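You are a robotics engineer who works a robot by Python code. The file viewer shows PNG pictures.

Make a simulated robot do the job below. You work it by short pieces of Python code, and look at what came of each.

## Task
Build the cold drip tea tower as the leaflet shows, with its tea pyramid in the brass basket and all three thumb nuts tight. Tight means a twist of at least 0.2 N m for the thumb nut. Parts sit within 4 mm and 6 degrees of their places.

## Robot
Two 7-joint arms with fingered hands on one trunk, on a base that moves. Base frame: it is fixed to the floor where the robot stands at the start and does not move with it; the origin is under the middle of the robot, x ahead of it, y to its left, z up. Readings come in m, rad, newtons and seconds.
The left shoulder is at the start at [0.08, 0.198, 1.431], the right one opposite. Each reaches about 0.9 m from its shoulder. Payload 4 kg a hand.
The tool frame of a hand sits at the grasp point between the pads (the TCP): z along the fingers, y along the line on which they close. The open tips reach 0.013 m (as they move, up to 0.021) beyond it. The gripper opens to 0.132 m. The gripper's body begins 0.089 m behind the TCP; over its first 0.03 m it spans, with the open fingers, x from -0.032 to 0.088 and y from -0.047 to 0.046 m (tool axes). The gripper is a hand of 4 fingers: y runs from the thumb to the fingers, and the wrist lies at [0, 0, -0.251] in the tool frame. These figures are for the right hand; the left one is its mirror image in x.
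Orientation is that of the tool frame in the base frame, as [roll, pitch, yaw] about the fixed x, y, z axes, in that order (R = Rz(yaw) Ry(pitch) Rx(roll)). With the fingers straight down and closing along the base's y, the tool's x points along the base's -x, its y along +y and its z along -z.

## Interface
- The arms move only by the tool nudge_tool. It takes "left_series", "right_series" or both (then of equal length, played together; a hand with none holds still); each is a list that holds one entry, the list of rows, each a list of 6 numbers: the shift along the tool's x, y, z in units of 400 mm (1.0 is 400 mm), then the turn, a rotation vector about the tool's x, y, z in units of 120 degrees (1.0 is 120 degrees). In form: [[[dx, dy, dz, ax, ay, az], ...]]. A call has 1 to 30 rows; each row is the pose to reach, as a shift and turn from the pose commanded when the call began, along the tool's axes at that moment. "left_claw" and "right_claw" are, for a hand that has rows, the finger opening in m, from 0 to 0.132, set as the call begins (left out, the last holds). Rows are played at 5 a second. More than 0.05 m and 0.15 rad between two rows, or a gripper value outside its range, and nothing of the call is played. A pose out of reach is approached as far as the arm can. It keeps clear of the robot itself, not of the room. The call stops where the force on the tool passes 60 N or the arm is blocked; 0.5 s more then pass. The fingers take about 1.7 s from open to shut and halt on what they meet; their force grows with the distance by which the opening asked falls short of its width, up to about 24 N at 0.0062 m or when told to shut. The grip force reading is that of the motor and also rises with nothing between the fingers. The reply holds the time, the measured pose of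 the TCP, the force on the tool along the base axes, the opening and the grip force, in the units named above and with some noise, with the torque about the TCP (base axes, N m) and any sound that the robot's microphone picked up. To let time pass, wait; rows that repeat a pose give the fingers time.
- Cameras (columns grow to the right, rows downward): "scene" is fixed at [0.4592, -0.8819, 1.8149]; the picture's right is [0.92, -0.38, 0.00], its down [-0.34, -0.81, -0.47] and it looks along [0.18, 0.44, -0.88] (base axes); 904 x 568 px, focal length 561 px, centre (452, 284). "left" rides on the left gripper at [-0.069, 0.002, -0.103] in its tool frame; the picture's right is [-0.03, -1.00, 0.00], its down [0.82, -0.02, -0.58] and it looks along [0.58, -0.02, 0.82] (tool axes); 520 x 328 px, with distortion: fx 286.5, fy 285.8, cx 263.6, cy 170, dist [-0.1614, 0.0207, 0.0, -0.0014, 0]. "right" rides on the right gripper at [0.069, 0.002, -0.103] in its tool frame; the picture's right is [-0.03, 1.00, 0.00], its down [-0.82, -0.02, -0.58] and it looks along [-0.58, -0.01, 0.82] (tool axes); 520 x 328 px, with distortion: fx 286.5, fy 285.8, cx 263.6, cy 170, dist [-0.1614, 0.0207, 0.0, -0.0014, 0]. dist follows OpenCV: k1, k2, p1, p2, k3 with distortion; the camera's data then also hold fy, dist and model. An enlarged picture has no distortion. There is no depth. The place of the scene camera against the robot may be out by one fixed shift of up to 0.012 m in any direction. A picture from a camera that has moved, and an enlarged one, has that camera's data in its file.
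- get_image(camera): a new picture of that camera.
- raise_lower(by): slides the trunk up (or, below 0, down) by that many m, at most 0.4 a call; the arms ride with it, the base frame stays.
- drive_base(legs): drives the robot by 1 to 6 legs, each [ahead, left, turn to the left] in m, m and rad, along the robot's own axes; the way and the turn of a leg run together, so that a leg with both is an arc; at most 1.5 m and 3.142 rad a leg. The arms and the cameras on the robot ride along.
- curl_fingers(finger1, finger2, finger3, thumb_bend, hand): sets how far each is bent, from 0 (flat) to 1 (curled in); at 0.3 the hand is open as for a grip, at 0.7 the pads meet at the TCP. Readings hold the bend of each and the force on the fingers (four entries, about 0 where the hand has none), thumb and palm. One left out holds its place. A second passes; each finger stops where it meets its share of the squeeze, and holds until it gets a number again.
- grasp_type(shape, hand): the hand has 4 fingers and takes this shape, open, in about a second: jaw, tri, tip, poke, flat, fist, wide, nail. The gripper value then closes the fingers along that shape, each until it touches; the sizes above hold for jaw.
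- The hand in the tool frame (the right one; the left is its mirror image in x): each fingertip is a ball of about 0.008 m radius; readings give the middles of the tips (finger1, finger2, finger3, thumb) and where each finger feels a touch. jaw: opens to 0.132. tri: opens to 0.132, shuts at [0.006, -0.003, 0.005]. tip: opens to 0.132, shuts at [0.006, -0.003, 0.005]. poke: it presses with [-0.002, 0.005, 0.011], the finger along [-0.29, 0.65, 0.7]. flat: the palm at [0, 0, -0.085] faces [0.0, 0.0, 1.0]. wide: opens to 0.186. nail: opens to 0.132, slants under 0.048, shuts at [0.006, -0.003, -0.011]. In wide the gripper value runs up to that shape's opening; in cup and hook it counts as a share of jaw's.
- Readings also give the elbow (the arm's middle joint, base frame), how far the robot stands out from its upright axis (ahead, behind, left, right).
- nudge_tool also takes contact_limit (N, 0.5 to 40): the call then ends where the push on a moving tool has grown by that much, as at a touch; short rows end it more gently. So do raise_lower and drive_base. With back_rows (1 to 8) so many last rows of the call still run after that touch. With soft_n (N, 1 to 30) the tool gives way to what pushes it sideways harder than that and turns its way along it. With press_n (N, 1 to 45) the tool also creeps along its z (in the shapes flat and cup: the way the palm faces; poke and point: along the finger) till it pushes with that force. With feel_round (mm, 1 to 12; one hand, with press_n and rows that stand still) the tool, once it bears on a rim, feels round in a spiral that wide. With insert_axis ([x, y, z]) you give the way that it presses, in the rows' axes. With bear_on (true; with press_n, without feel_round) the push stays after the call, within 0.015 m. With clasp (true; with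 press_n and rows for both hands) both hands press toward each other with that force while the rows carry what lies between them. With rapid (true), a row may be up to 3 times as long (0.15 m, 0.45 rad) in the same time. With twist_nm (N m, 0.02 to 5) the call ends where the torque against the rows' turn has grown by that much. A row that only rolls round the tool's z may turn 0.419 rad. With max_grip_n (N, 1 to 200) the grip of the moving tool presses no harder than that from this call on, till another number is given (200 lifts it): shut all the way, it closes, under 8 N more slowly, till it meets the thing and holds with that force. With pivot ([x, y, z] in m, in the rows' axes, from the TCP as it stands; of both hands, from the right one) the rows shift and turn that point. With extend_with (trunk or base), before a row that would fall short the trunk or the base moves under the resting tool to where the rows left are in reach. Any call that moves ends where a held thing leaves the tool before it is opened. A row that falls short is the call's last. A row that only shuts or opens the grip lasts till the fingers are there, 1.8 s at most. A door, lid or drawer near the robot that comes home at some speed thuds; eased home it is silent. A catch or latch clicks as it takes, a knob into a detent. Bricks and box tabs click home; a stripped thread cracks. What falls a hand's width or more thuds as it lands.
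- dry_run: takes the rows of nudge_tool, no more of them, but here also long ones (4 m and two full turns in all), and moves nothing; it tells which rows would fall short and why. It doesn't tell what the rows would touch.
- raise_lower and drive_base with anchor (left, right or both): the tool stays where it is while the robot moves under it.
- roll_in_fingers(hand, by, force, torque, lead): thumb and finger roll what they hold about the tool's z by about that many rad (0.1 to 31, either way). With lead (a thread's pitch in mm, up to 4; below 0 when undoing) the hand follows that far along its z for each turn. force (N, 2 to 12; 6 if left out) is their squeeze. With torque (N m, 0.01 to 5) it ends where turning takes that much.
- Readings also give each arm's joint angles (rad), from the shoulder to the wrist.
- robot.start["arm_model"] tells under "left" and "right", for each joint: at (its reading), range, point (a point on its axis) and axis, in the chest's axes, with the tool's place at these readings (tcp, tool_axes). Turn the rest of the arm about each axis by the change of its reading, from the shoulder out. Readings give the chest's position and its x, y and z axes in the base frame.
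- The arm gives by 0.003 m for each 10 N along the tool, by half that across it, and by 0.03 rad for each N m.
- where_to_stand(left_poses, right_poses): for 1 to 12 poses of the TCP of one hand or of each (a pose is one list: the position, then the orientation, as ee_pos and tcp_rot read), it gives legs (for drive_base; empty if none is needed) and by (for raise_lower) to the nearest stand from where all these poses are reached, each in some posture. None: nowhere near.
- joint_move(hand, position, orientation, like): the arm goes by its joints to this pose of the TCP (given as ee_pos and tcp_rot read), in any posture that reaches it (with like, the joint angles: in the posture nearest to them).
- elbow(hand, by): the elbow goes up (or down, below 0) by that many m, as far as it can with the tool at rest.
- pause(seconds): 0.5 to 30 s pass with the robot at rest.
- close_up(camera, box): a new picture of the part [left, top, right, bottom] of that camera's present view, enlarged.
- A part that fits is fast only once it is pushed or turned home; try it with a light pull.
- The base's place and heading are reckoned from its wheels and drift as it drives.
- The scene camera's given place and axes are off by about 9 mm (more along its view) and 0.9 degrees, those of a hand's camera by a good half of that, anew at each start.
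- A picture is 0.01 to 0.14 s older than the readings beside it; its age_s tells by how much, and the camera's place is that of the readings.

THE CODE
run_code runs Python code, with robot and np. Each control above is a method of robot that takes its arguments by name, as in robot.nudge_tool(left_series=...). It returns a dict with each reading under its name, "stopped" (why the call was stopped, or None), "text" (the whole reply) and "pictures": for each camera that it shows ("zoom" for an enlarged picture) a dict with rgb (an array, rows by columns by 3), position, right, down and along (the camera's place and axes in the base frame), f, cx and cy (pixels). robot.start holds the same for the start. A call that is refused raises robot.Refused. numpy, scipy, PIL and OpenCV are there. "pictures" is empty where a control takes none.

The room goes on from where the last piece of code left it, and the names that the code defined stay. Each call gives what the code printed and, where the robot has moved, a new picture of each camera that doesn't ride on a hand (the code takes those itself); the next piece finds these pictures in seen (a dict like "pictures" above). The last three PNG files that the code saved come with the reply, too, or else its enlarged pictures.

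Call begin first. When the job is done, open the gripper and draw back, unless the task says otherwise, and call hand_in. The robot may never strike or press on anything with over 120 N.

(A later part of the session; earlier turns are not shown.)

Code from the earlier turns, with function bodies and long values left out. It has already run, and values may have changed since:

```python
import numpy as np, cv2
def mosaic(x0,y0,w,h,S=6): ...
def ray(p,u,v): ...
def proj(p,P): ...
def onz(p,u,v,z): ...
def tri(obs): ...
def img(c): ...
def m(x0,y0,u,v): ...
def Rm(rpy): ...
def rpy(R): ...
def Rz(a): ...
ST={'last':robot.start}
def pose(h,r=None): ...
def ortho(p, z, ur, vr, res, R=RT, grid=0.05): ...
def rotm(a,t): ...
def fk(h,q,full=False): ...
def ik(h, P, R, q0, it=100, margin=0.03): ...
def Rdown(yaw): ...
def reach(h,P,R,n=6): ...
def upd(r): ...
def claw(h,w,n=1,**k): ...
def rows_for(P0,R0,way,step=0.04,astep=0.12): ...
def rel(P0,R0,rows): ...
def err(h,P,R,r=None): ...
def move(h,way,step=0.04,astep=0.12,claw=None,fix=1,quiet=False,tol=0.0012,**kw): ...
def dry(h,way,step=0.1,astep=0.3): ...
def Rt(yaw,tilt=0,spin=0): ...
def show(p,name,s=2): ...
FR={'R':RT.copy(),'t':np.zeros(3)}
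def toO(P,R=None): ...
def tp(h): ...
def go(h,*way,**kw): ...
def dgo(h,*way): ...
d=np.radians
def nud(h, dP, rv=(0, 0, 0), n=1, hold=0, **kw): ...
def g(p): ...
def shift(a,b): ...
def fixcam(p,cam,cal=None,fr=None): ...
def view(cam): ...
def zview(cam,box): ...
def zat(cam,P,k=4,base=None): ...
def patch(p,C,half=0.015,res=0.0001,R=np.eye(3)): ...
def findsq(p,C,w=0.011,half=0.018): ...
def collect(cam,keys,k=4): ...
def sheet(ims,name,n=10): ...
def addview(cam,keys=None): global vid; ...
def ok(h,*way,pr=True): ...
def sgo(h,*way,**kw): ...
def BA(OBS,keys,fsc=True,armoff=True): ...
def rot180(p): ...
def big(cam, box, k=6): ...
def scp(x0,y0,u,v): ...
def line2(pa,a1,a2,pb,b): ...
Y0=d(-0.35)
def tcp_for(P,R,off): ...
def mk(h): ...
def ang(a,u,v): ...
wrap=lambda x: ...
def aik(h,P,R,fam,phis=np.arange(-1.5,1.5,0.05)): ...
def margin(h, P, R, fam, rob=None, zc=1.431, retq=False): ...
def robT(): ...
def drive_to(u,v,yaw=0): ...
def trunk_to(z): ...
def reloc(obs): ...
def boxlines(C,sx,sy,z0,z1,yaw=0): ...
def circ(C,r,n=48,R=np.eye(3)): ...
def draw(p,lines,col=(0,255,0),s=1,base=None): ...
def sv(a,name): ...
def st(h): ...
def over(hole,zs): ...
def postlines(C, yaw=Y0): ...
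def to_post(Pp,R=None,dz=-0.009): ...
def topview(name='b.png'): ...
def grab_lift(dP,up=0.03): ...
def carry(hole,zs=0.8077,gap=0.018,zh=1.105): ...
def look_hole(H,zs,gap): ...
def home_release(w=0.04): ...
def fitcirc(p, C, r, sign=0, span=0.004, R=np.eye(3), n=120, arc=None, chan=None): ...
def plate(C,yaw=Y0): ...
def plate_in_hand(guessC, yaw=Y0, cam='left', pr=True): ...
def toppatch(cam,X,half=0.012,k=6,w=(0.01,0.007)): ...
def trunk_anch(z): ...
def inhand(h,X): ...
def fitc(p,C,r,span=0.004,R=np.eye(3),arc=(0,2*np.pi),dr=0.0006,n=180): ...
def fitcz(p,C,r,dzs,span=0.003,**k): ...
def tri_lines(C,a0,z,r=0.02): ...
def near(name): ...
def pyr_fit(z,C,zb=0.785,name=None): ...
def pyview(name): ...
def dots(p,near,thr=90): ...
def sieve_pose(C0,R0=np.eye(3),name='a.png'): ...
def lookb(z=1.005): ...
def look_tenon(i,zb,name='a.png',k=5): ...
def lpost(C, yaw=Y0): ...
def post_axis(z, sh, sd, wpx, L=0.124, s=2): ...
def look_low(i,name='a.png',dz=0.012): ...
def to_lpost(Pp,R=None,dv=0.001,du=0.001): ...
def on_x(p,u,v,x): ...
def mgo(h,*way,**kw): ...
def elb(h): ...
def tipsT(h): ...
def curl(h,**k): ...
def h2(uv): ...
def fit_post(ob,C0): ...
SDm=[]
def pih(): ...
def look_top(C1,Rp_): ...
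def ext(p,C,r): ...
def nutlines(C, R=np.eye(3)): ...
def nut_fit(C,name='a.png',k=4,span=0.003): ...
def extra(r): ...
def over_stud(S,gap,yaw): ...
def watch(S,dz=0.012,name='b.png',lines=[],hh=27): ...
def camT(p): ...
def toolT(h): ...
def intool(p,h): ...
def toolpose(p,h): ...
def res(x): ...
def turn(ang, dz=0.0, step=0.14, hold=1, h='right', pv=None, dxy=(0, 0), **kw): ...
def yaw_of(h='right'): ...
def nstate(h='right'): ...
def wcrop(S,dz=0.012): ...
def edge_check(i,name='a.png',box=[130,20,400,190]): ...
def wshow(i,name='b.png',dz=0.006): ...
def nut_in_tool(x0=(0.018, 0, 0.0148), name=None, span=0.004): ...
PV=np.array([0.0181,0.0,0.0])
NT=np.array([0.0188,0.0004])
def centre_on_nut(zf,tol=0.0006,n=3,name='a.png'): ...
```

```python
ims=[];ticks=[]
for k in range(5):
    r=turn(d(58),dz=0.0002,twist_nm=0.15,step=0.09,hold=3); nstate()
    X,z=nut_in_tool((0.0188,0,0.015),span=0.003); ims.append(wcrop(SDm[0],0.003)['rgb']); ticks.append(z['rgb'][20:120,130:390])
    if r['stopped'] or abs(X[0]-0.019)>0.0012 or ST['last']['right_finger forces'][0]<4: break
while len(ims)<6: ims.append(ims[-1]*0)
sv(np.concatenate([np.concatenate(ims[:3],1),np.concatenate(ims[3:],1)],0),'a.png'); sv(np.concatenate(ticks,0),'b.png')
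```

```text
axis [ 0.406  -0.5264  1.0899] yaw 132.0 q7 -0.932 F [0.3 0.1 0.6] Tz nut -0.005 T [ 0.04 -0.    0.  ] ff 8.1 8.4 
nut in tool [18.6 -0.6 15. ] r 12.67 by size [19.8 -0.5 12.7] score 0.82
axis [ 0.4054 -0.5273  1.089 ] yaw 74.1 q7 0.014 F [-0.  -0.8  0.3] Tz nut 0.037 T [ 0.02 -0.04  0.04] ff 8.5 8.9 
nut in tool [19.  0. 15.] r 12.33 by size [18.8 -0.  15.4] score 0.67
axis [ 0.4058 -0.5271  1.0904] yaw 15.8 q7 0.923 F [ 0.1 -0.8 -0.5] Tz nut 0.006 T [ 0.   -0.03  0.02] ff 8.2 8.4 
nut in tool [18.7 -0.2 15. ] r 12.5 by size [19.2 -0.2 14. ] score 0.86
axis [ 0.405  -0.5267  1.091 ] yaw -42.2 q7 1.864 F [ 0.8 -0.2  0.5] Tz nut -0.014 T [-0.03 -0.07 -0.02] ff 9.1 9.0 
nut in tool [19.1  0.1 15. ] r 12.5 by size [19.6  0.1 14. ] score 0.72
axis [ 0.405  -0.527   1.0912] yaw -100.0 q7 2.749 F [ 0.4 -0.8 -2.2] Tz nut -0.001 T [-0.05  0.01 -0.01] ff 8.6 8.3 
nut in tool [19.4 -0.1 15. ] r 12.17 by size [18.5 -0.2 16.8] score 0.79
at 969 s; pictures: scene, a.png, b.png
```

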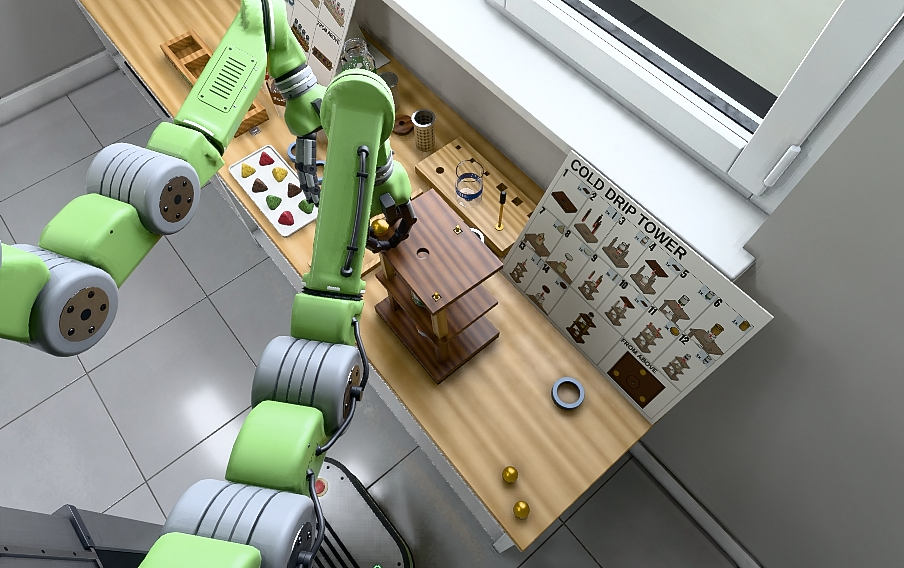

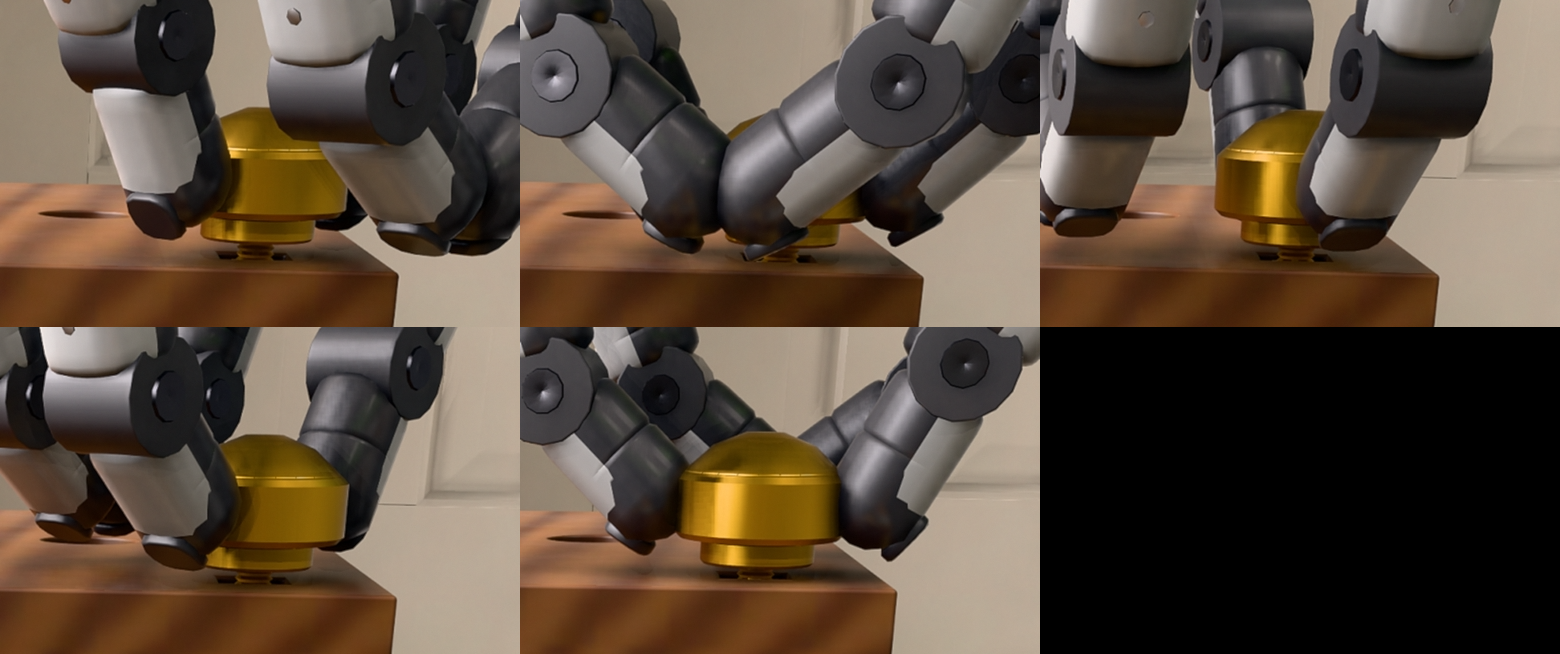

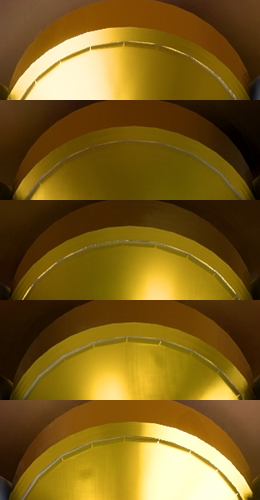

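```python
def set_z(z):
    for k in range(2):
        e=z-tp('right')[0][2]
        if abs(e)<0.0006: break
        nud('right',[0,0,e],hold=2)
def q7(): return ST['last']['right_joint angles'][6]
def back(i,zf,zt,ang=None,y0=220):
    claw('right',0.030,1); claw('right',0.038,2); nud('right',[0,0,0.002])
    ang=(y0-yaw_of())%360 if ang is None else ang
    if ang>345: ang-=360
    turn(d(-ang),step=0.145); set_z(zt); centre_on_nut(zf); set_z(zt)
def grip(f=10):
    claw('right',0.030,2); claw('right',0.0,6,max_grip_n=f); nstate()
def stroke(i,zf,total=320,n=4,tw=0.12,zmin=1.0883):
    ims=[]; 
    for k in range(n):
        a=total/n; zf-=0.001*a/360
        dz=float(np.clip(tp('right')[0][2]-max(zf+0.0152,zmin),-0.0004,0.0009))
        r=turn(d(a),dz=dz,twist_nm=tw,step=0.09,hold=3); T=nstate()
        X,z=nut_in_tool((0.0188,0,0.0155),span=0.003); ims.append(wcrop(SDm[i],0.003)['rgb'])
        if r['stopped'] or abs(X[0]-0.019)>0.0016 or ST['last']['right_finger forces'][0]<4: print('halt'); break
    while len(ims)<4: ims.append(ims[-1]*0)
    sv(np.concatenate([np.concatenate(ims[:2],1),np.concatenate(ims[2:4],1)],0),'b.png'); return r
back(0,1.0739,1.0891); wshow(0,'c.png',0.003); grip(10); r=stroke(0,1.0739)
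```

```text
nut in tool [18.6 -0.8 15.4] r 12.33 by size [18.4 -0.8 15.8] score 0.84
nut in tool [18.7  0.8 15.6] r 12.5 by size [19.2  0.8 14.6] score 0.84
axis [ 0.4045 -0.5257  1.0896] yaw -140.4 q7 -2.353 F [ 0.5  0.2 -0.8] Tz nut 0.013 T [-0.02  0.04  0.01] ff 8.6 8.5 
axis [ 0.4044 -0.5258  1.0885] yaw 139.9 q7 -1.026 F [ 0.1  0.2 -0.5] Tz nut -0.013 T [-0.01 -0.02 -0.01] ff 8.6 8.7 
nut in tool [18.1  0.3 15.5] r 12.33 by size [17.9  0.3 15.9] score 0.83
axis [ 0.4048 -0.5245  1.0886] yaw 59.9 q7 0.278 F [-0.2 -1.4  0. ] Tz nut 0.011 T [-0.03 -0.02  0.02] ff 8.3 8.8 
nut in tool [17.8  0.3 15.5] r 12.67 by size [19.   0.4 13.2] score 0.74
axis [ 0.4044 -0.5248  1.0887] yaw -20.1 q7 1.48 F [ 0.3 -0.6  0.2] Tz nut 0.021 T [-0.05 -0.02  0.03] ff 8.4 8.7 
nut in tool [17.9  0.4 15.5] r 12.67 by size [19.1  0.5 13.2] score 0.77
axis [ 0.4037 -0.5259  1.0877] yaw -99.8 q7 2.787 F [-0.5 -0.4  0.4] Tz nut 0.002 T [0.02 0.03 0.01] ff 9.1 8.9 
nut in tool [18.   0.2 15.5] r 12.83 by size [19.8  0.3 11.8] score 0.75
at 1001 s; pictures: scene, a.png, c.png, b.png
```

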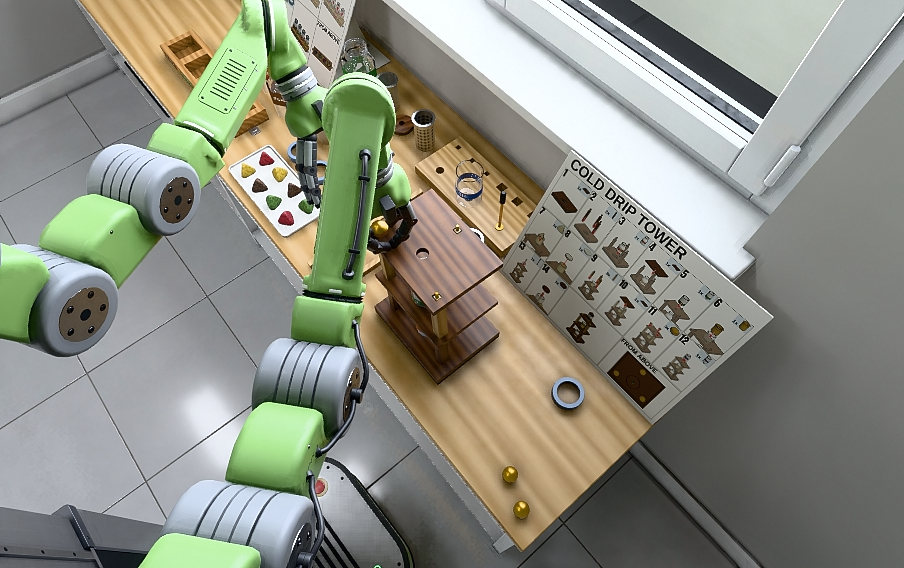

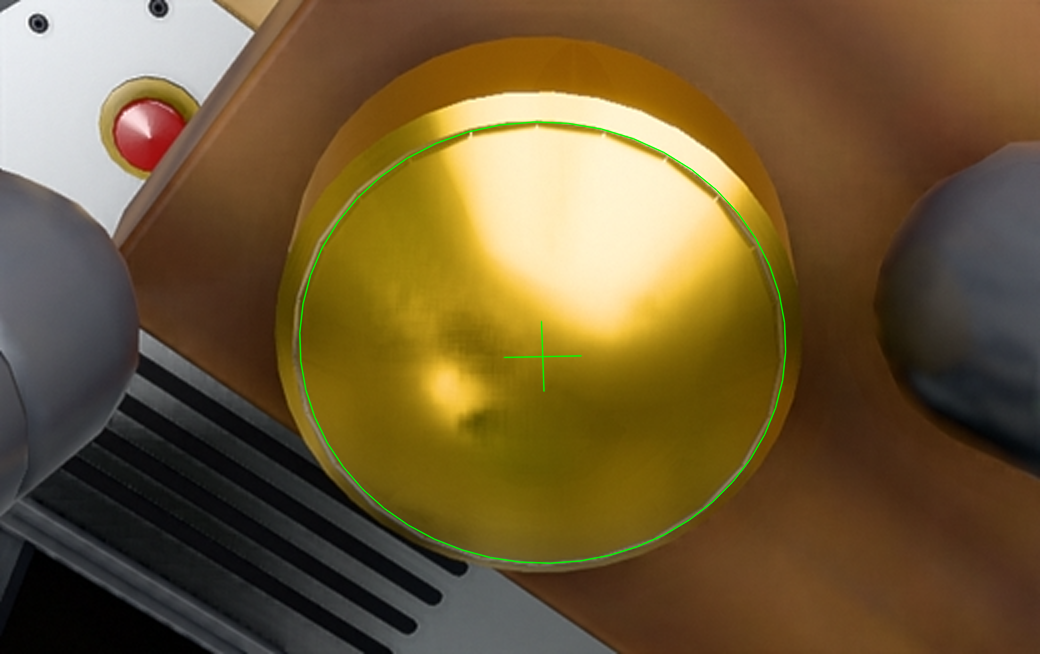

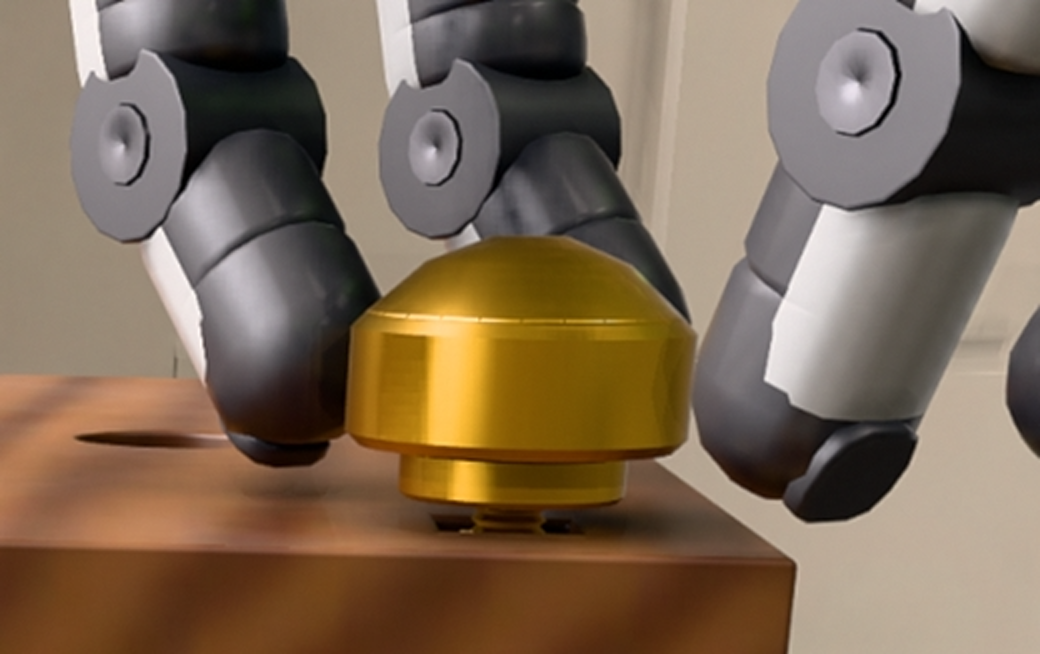

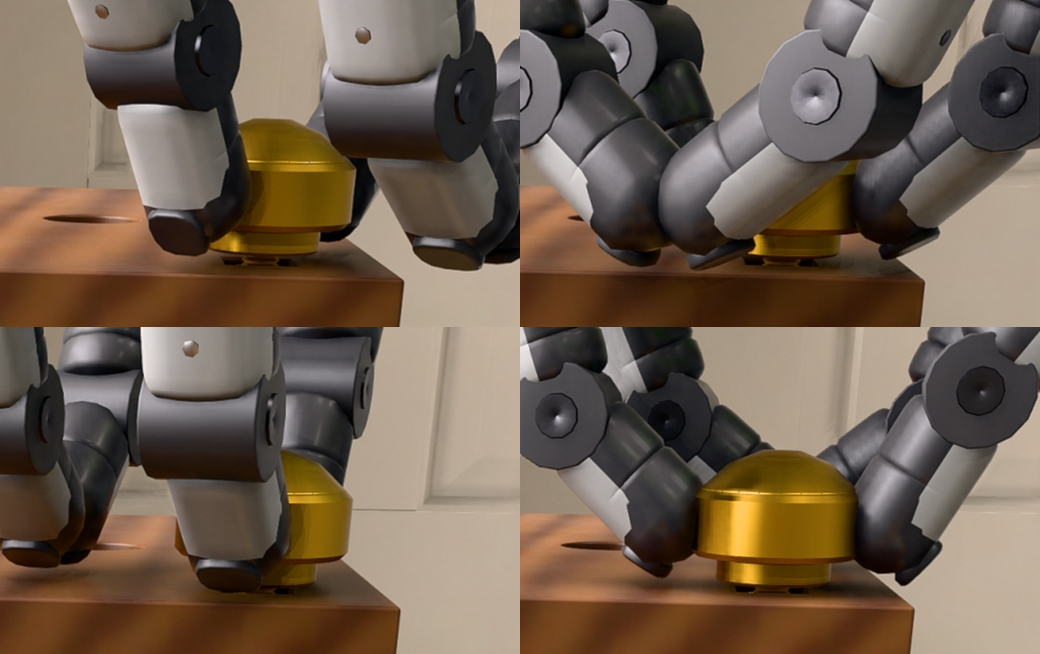

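```python
back(0,1.0730,1.0886); wshow(0,'c.png',0.003); grip(10); r=stroke(0,1.0730,tw=0.10)
```

```text
nut in tool [18.8  1.2 17.1] r 12.67 by size [20.   1.3 14.7] score 0.82
nut in tool [19.1 -0.1 16.3] r 12.17 by size [18.2 -0.2 18.1] score 0.84
axis [ 0.405  -0.5263  1.0888] yaw -140.0 q7 -2.349 F [-1.  -0.4 -0.2] Tz nut -0.025 T [ 0.    0.   -0.02] ff 5.8 6.1 
axis [ 0.4055 -0.5265  1.0884] yaw 140.5 q7 -1.025 F [0.1 0.3 2.9] Tz nut 0.035 T [-0.05 -0.04  0.04] ff 8.6 9.1 
nut in tool [18.5  0.9 15.5] r 12.5 by size [19.   0.9 14.5] score 0.84
axis [ 0.4053 -0.5271  1.0875] yaw 60.4 q7 0.278 F [-0.  -0.8  0.9] Tz nut 0.063 T [-0.03 -0.04  0.07] ff 9.3 10.2 
nut in tool [18.2  0.7 15.5] r 12.67 by size [19.4  0.8 13.2] score 0.73
axis [ 0.4045 -0.5268  1.088 ] yaw -19.7 q7 1.485 F [-0.3 -1.  -1.8] Tz nut 0.032 T [-0.07 -0.02  0.05] ff 8.6 9.0 
nut in tool [18.4  0.7 15.5] r 12.5 by size [18.9  0.7 14.5] score 0.75
axis [ 0.4055 -0.5258  1.0884] yaw -99.7 q7 2.759 F [-0.   0.2  0.4] Tz nut 0.039 T [-0.02  0.05  0.04] ff 8.6 8.7 
nut in tool [18.6  0.6 15.5] r 12.33 by size [18.4  0.6 15.9] score 0.77
at 1038 s; pictures: scene, a.png, c.png, b.png
```

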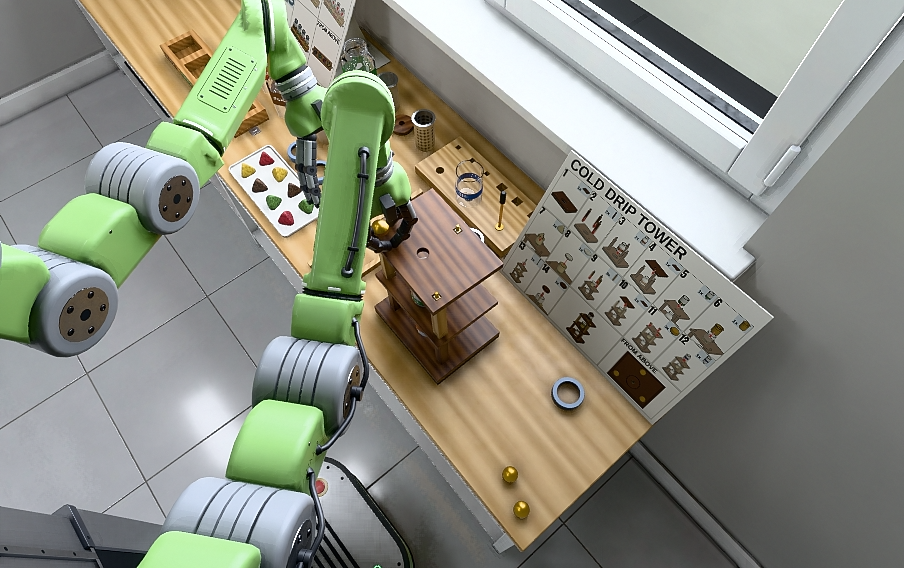

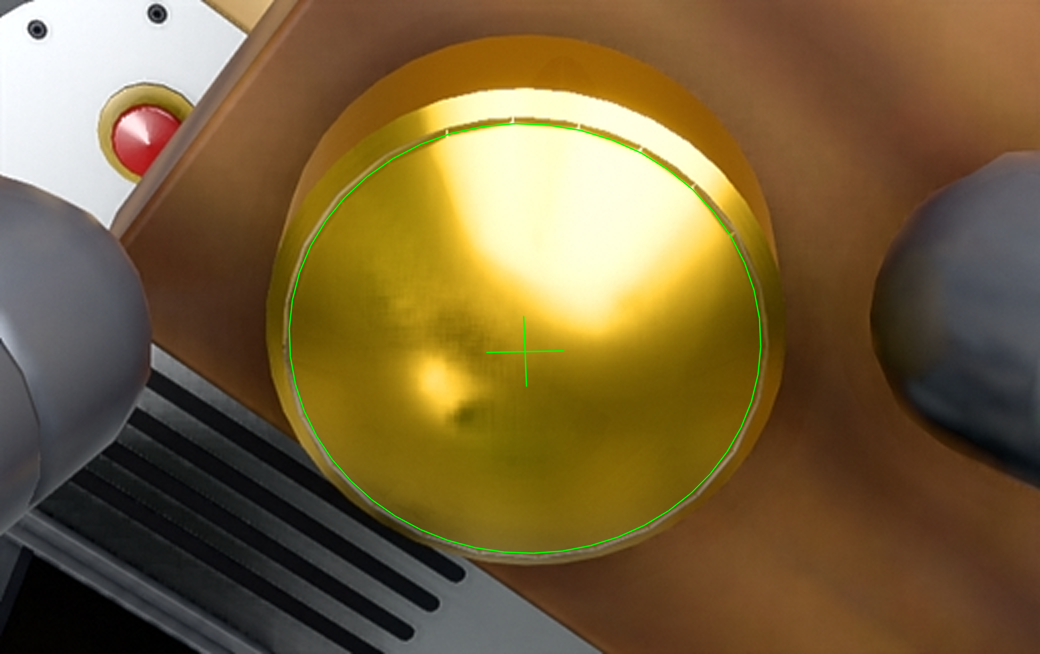

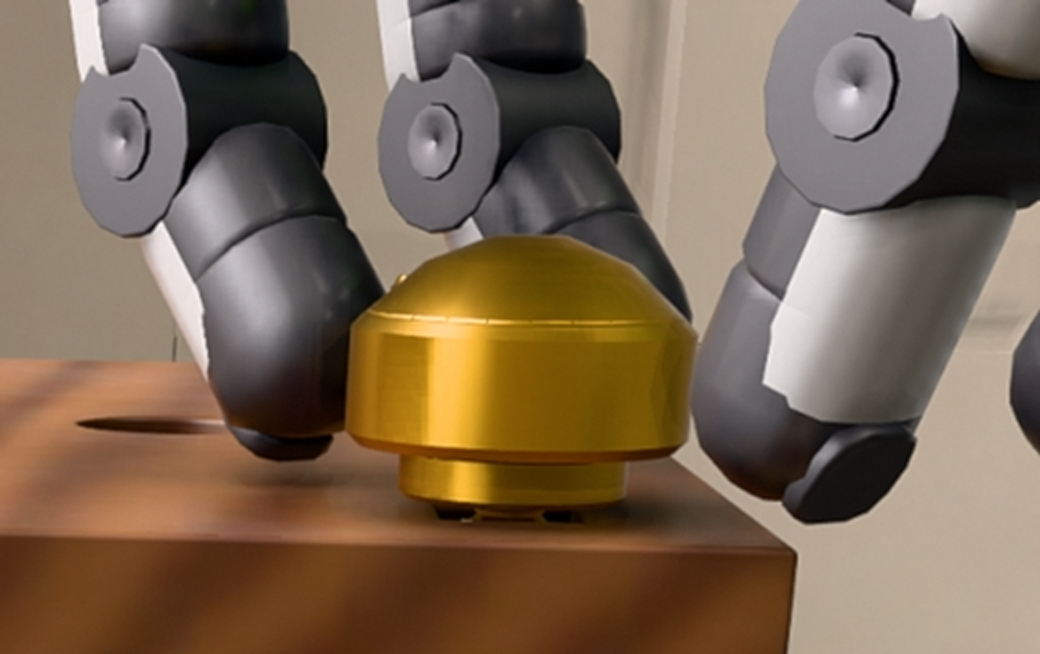

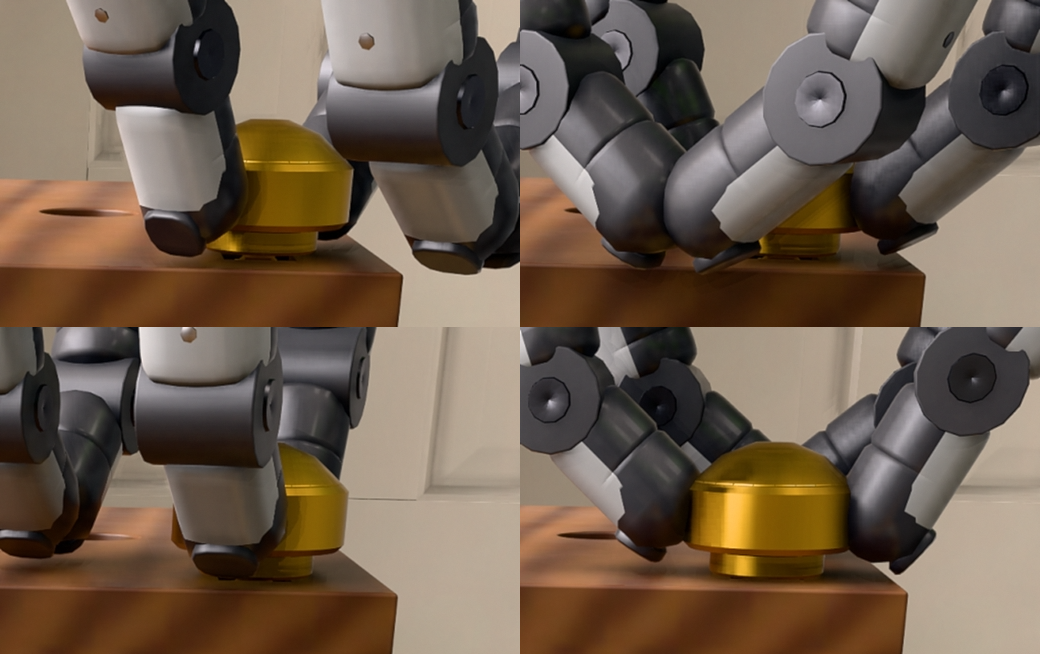

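```python
def tq(sec=1.5,pr=True):
    r=upd(robot.pause(seconds=sec)); P,R=tp('right'); F=FR['R'].T@r['right_ft_force']; T=FR['R'].T@r['right_ft_torque']; o=R@PV
    Tn=T-np.cross(o,F)
    if pr: print('yaw',yaw_of().round(1),'axis',(P+o).round(4),'F',F.round(2),'T',T.round(3),'Tz nut',Tn[2].round(3),'ff',r['right_finger forces'][0],r['right_finger forces'][4],extra(r))
    return Tn[2]
back(0,1.0722,1.0886); [tq() for k in range(3)]; wshow(0,'c.png',0.003)
grip(200); tq()
for k in range(6):
    r=turn(d(15),twist_nm=0.12,step=0.035,hold=1); T=tq(1.0)
    X,z=nut_in_tool((0.0188,0,0.0160),'a.png',span=0.003)
    if r['stopped'] or T>0.09 or abs(X[0]-0.0186)>0.0016: break
wshow(0,'b.png',0.003)
```

```text
nut in tool [18.8 -1.  18.5] r 12.33 by size [18.6 -1.  18.9] score 0.85
nut in tool [19.5  0.4 17. ] r 12.5 by size [20.   0.4 16. ] score 0.85
nut in tool [19.5  0.3 17. ] r 12.5 by size [20.   0.3 16. ] score 0.85
yaw -140.1 axis [ 0.4047 -0.5254  1.0884] F [0.44 0.39 0.  ] T [ 0.007 -0.013 -0.01 ] Tz nut -0.01 ff 0.0 0.1 
yaw -140.1 axis [ 0.4047 -0.5254  1.0884] F [0.19 0.26 0.3 ] T [0.006 0.019 0.03 ] Tz nut 0.029 ff 0.1 0.1 
yaw -140.1 axis [ 0.4047 -0.5254  1.0884] F [ 0.12  0.38 -0.2 ] T [-0.023  0.028  0.   ] Tz nut -0.004 ff 0.1 0.0 
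axis [ 0.4057 -0.5246  1.0872] yaw -140.1 q7 -2.346 F [ 0.4 -0.4 -1.9] Tz nut 0.021 T [-0.03  0.02  0.01] ff 21.6 21.3 
yaw -140.1 axis [ 0.4057 -0.5245  1.0874] F [ 0.2  -0.69 -0.7 ] T [-0.017  0.047  0.02 ] Tz nut 0.032 ff 21.7 21.4 
yaw -155.0 axis [ 0.4059 -0.5244  1.0873] F [ 0.38 -0.12  0.4 ] T [-0.041  0.002  0.01 ] Tz nut 0.015 ff 22.0 21.5 
nut in tool [16.3 -0.8 16. ] r 12.67 by size [17.5 -0.7 13.6] score 0.79
at 1068 s; pictures: scene, c.png, a.png, b.png
```

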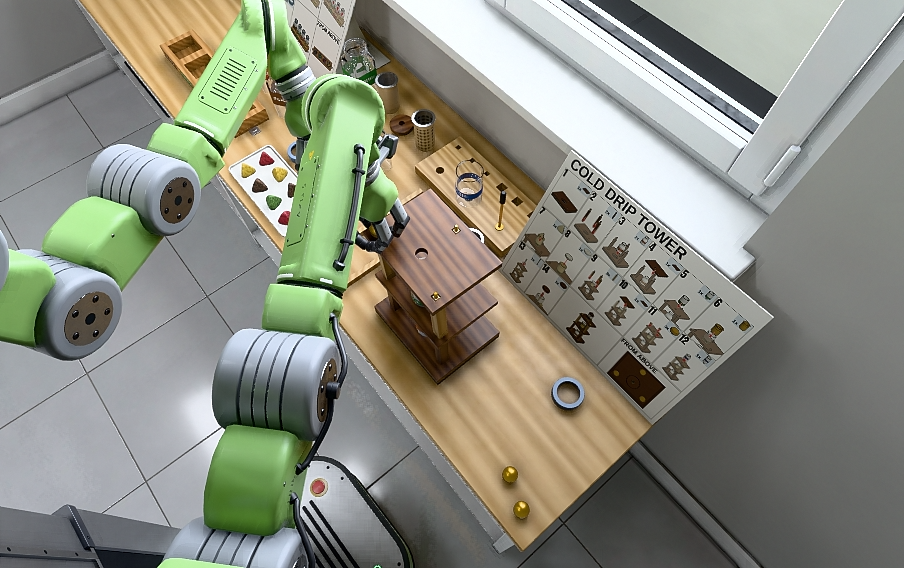

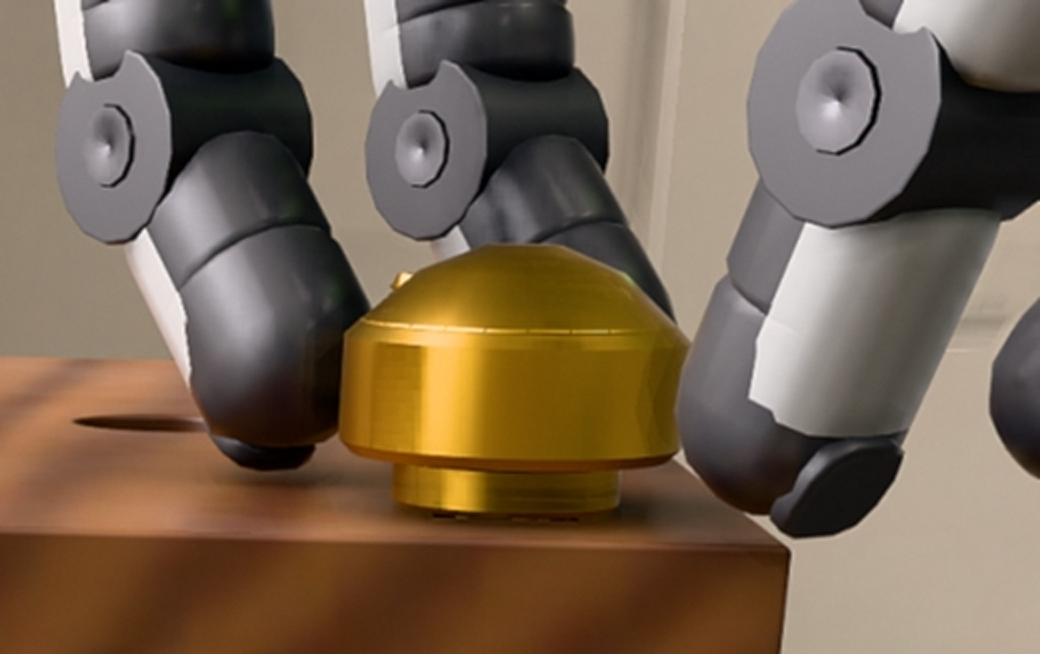

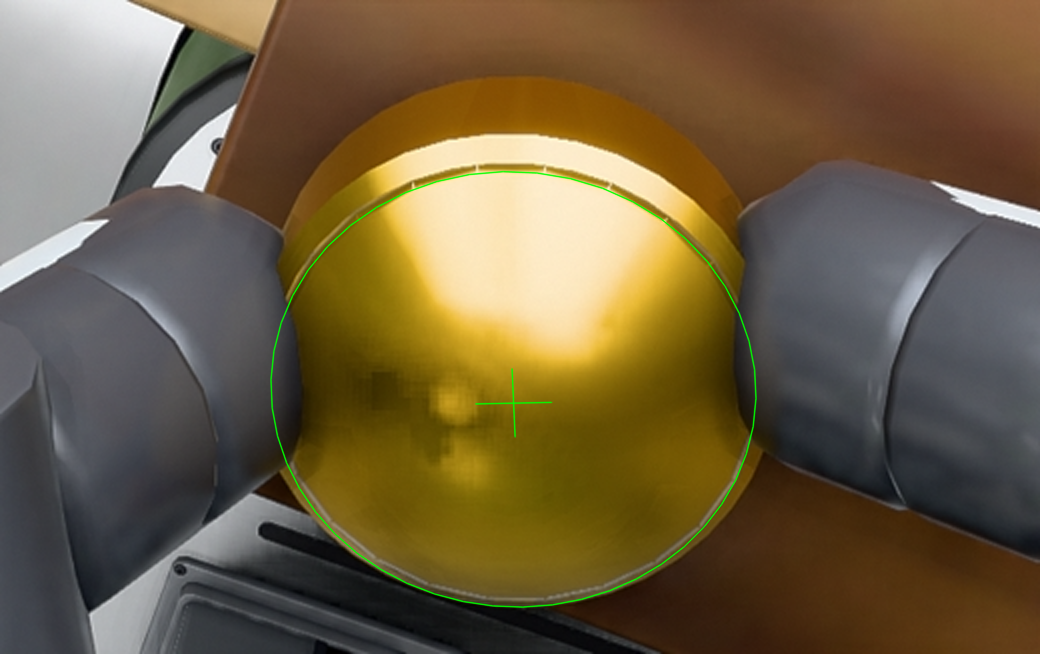

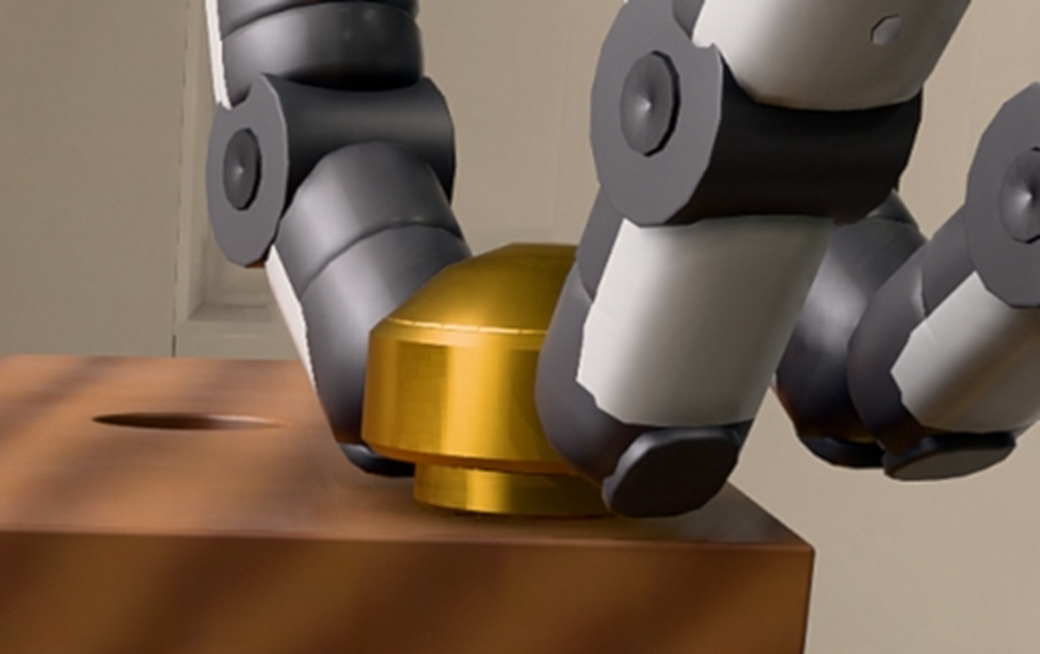

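```python
def release(): claw('right',0.030,1,max_grip_n=10); claw('right',0.038,2)
release(); set_z(1.0884)
NT=np.array([0.0190,0.0004])
centre_on_nut(1.0722,tol=0.0005); grip(10)
for k in range(8):
    r=turn(d(15),twist_nm=0.12,step=0.05,hold=1); T=tq(1.0)
    X,z=nut_in_tool((0.0188,0,0.0160),'a.png',span=0.003)
    if r['stopped'] or T>0.08 or abs(X[0]-0.0186)>0.0016: break
wshow(0,'b.png',0.003)
```

```text
nut in tool [16.7  1.2 16.5] r 12.83 by size [18.6  1.3 12.8] score 0.87
nut in tool [19.8  1.  16.4] r 12.67 by size [20.9  1.1 14. ] score 0.88
nut in tool [19.2 -0.4 16.5] r 12.67 by size [20.4 -0.3 14.1] score 0.88
axis [ 0.4046 -0.5252  1.0879] yaw -155.0 q7 -2.101 F [-0.3 -0.6  0.2] Tz nut 0.018 T [-0.01  0.    0.01] ff 8.6 8.3 
yaw -170.0 axis [ 0.4041 -0.526   1.0892] F [-0.28 -0.23  0.4 ] T [-0.035 -0.01   0.   ] Tz nut 0.003 ff 8.8 8.7 
nut in tool [18.6  0.  16. ] r 12.83 by size [20.4  0.1 12.3] score 0.77
yaw 175.0 axis [ 0.4048 -0.5265  1.088 ] F [-0.63 -0.33  0.6 ] T [ 0.013 -0.025  0.04 ] Tz nut 0.047 ff 8.9 9.0 
nut in tool [18.8 -0.4 16. ] r 12.83 by size [20.6 -0.2 12.3] score 0.77
yaw 160.2 axis [ 0.4033 -0.5265  1.0874] F [ 0.39 -0.44  0.  ] T [ 0.029 -0.041  0.02 ] Tz nut 0.025 ff 9.0 9.2 
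nut in tool [19.1 -0.2 16. ] r 12.33 by size [18.9 -0.2 16.4] score 0.77
yaw 145.0 axis [ 0.4033 -0.5271  1.0889] F [ 1.04 -0.01 -0.1 ] T [0.   0.   0.02] Tz nut 0.009 ff 9.0 9.3 
nut in tool [19.1 -0.3 16. ] r 12.33 by size [18.9 -0.3 16.4] score 0.81
yaw 130.0 axis [ 0.4045 -0.5259  1.088 ] F [ 0.08  0.6  -0.3 ] T [-0.019 -0.026  0.   ] Tz nut -0.008 ff 9.1 9.3 
nut in tool [19.1 -0.2 16. ] r 12.33 by size [18.9 -0.2 16.4] score 0.79
yaw 115.1 axis [ 0.405  -0.526   1.0876] F [ 0.13 -0.25  0.4 ] T [-0.01   0.003  0.04 ] Tz nut 0.04 ff 9.1 9.2 
nut in tool [19.1 -0.3 16. ] r 12.33 by size [18.9 -0.3 16.4] score 0.78
yaw 100.2 axis [ 0.4041 -0.5265  1.0873] F [0.35 0.1  0.4 ] T [-0.003 -0.01   0.05 ] Tz nut 0.044 ff 8.8 9.5 
nut in tool [19.1 -0.3 16. ] r 12.33 by size [18.9 -0.3 16.4] score 0.75
yaw 85.1 axis [ 0.4047 -0.5256  1.087 ] F [ 0.64 -0.62 -1.2 ] T [ 0.019 -0.006  0.04 ] Tz nut 0.027 ff 8.7 9.4 
nut in tool [18.6 -0.4 16. ] r 12.33 by size [18.4 -0.4 16.4] score 0.7
at 1101 s; pictures: scene, a.png, b.png
```

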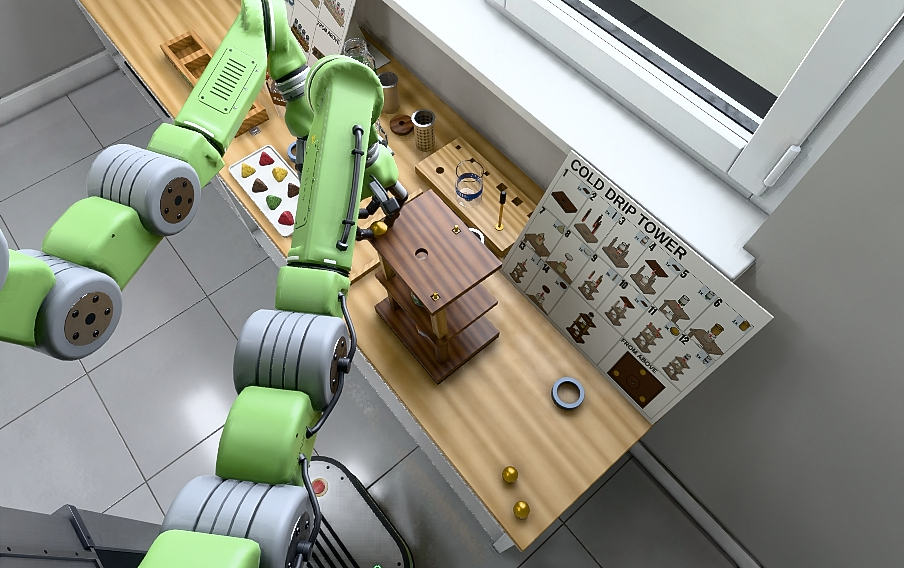

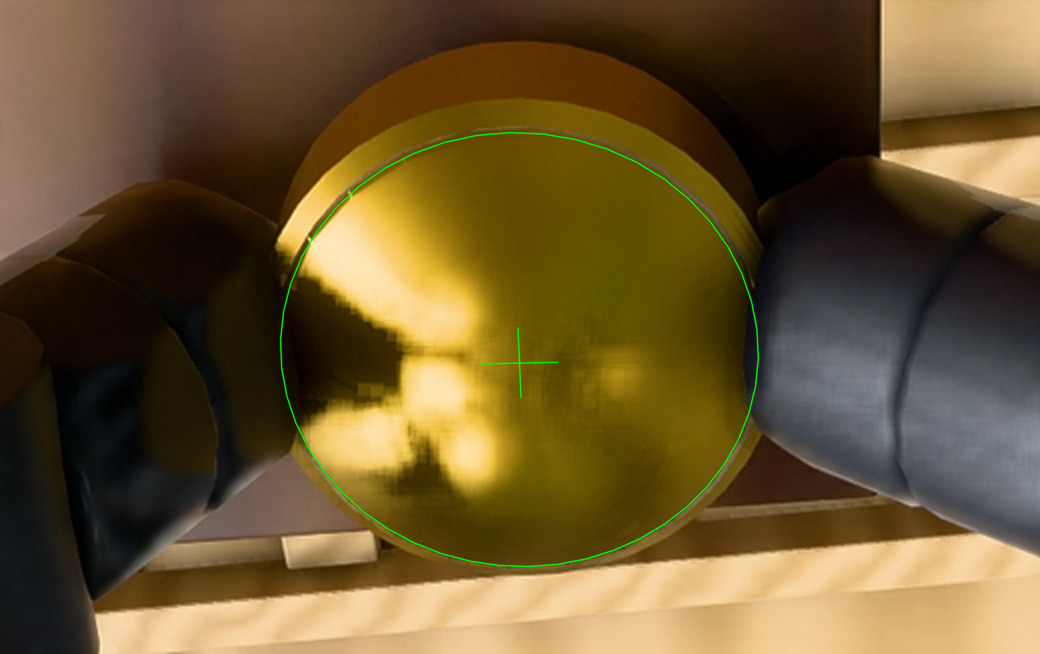

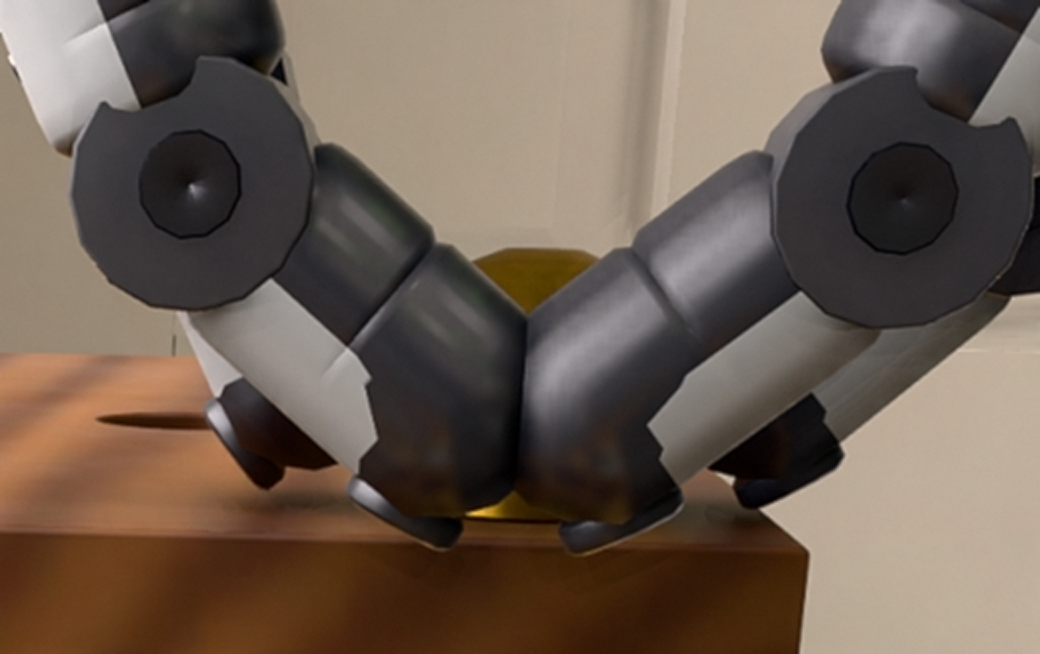

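```python
def seek(i,nmax=12,a=15,thr=0.075,zf=0.0160):
    for k in range(nmax):
        if q7()>2.72: print('wrist end'); return 'end'
        dz=float(np.clip(tp('right')[0][2]-1.0881,-0.0003,0.0003))
        r=turn(d(a),dz=dz,twist_nm=0.14,step=0.05,hold=1); T=tq(0.6)
        X,z=nut_in_tool((0.0188,0,zf),'a.png',span=0.003)
        if abs(X[0]-0.0188)>0.0016: return 'drift'
        if r['stopped'] or T>thr: return 'seat'
print(seek(0)); wshow(0,'b.png',0.003)
```

```text
yaw 70.2 axis [ 0.4037 -0.5253  1.0874] F [ 1.09 -0.55 -0.3 ] T [ 0.007 -0.044  0.07 ] Tz nut 0.048 ff 8.6 9.4 
nut in tool [18.9 -0.4 16. ] r 12.33 by size [18.7 -0.4 16.4] score 0.7
yaw 55.0 axis [ 0.4046 -0.5268  1.0888] F [-0.14 -0.79 -0.2 ] T [ 0.051 -0.005  0.06 ] Tz nut 0.054 ff 8.1 8.9 
nut in tool [18.9 -0.2 16. ] r 12.67 by size [20.1 -0.1 13.6] score 0.74
yaw 40.0 axis [ 0.4049 -0.5265  1.0884] F [ 0.63  0.01 -1.9 ] T [ 0.023 -0.06   0.08 ] Tz nut 0.073 ff 8.0 8.7 
nut in tool [19.2 -0.5 16. ] r 12.33 by size [19.  -0.5 16.4] score 0.72
yaw 25.0 axis [ 0.4039 -0.526   1.0891] F [ 0.7  -0.11 -1.2 ] T [-0.006 -0.019  0.06 ] Tz nut 0.053 ff 8.8 9.6 
nut in tool [18.8 -0.3 16. ] r 12.5 by size [19.3 -0.3 15. ] score 0.76
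yaw 10.2 axis [ 0.4046 -0.5264  1.0877] F [ 0.19 -0.06 -0.3 ] T [0.  0.  0.1] Tz nut 0.098 ff 9.4 10.0 
nut in tool [18.8 -0.3 16. ] r 12.75 by size [20.3 -0.2 13. ] score 0.76
seat
at 1119 s; pictures: scene, a.png, b.png
```

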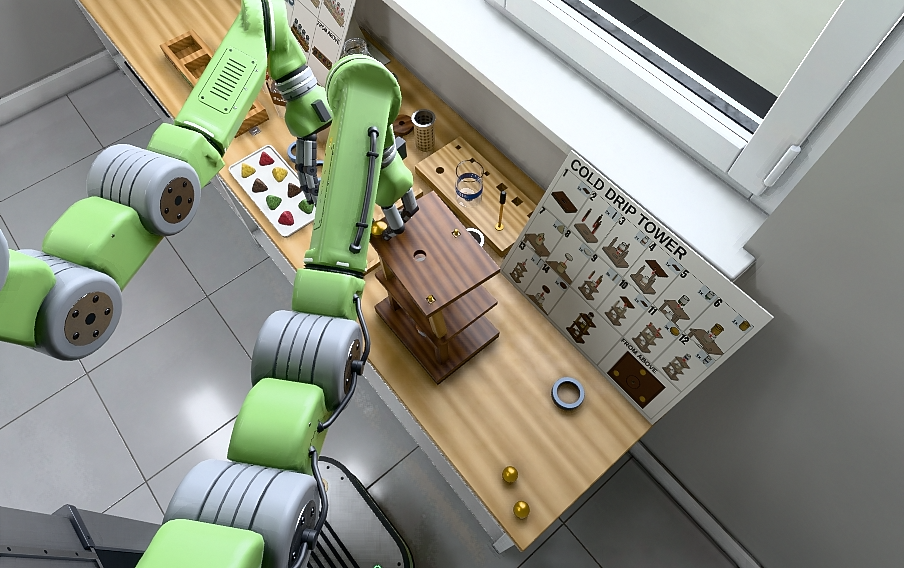

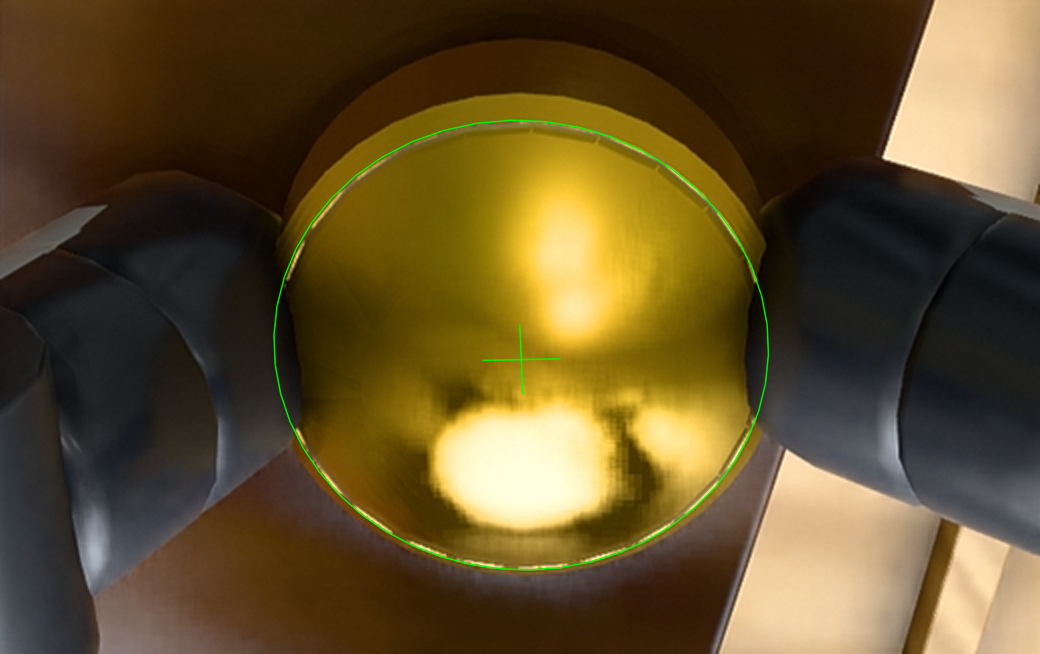

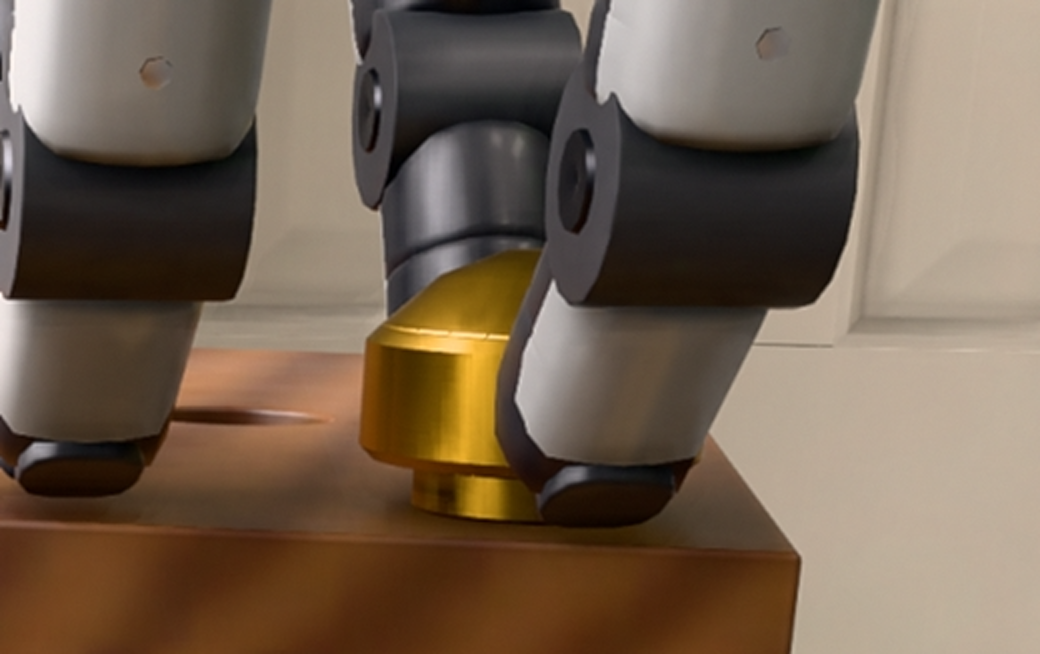

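```python
def scene_top(name='a.png'):
    z=big('scene',[350,180,520,390],5); sv(draw(z,plate(np.array([0.4525,-0.602,1.072]))+boxlines([0.452,-0.600],0.134,0.18,0.934,0.934,Y0)),name); return z
scene_top('c.png'); release(); upd(robot.pause(seconds=1.0)); scene_top('a.png'); wshow(0,'b.png',0.003)
```

```text
at 1124 s; pictures: scene, c.png, a.png, b.png
```

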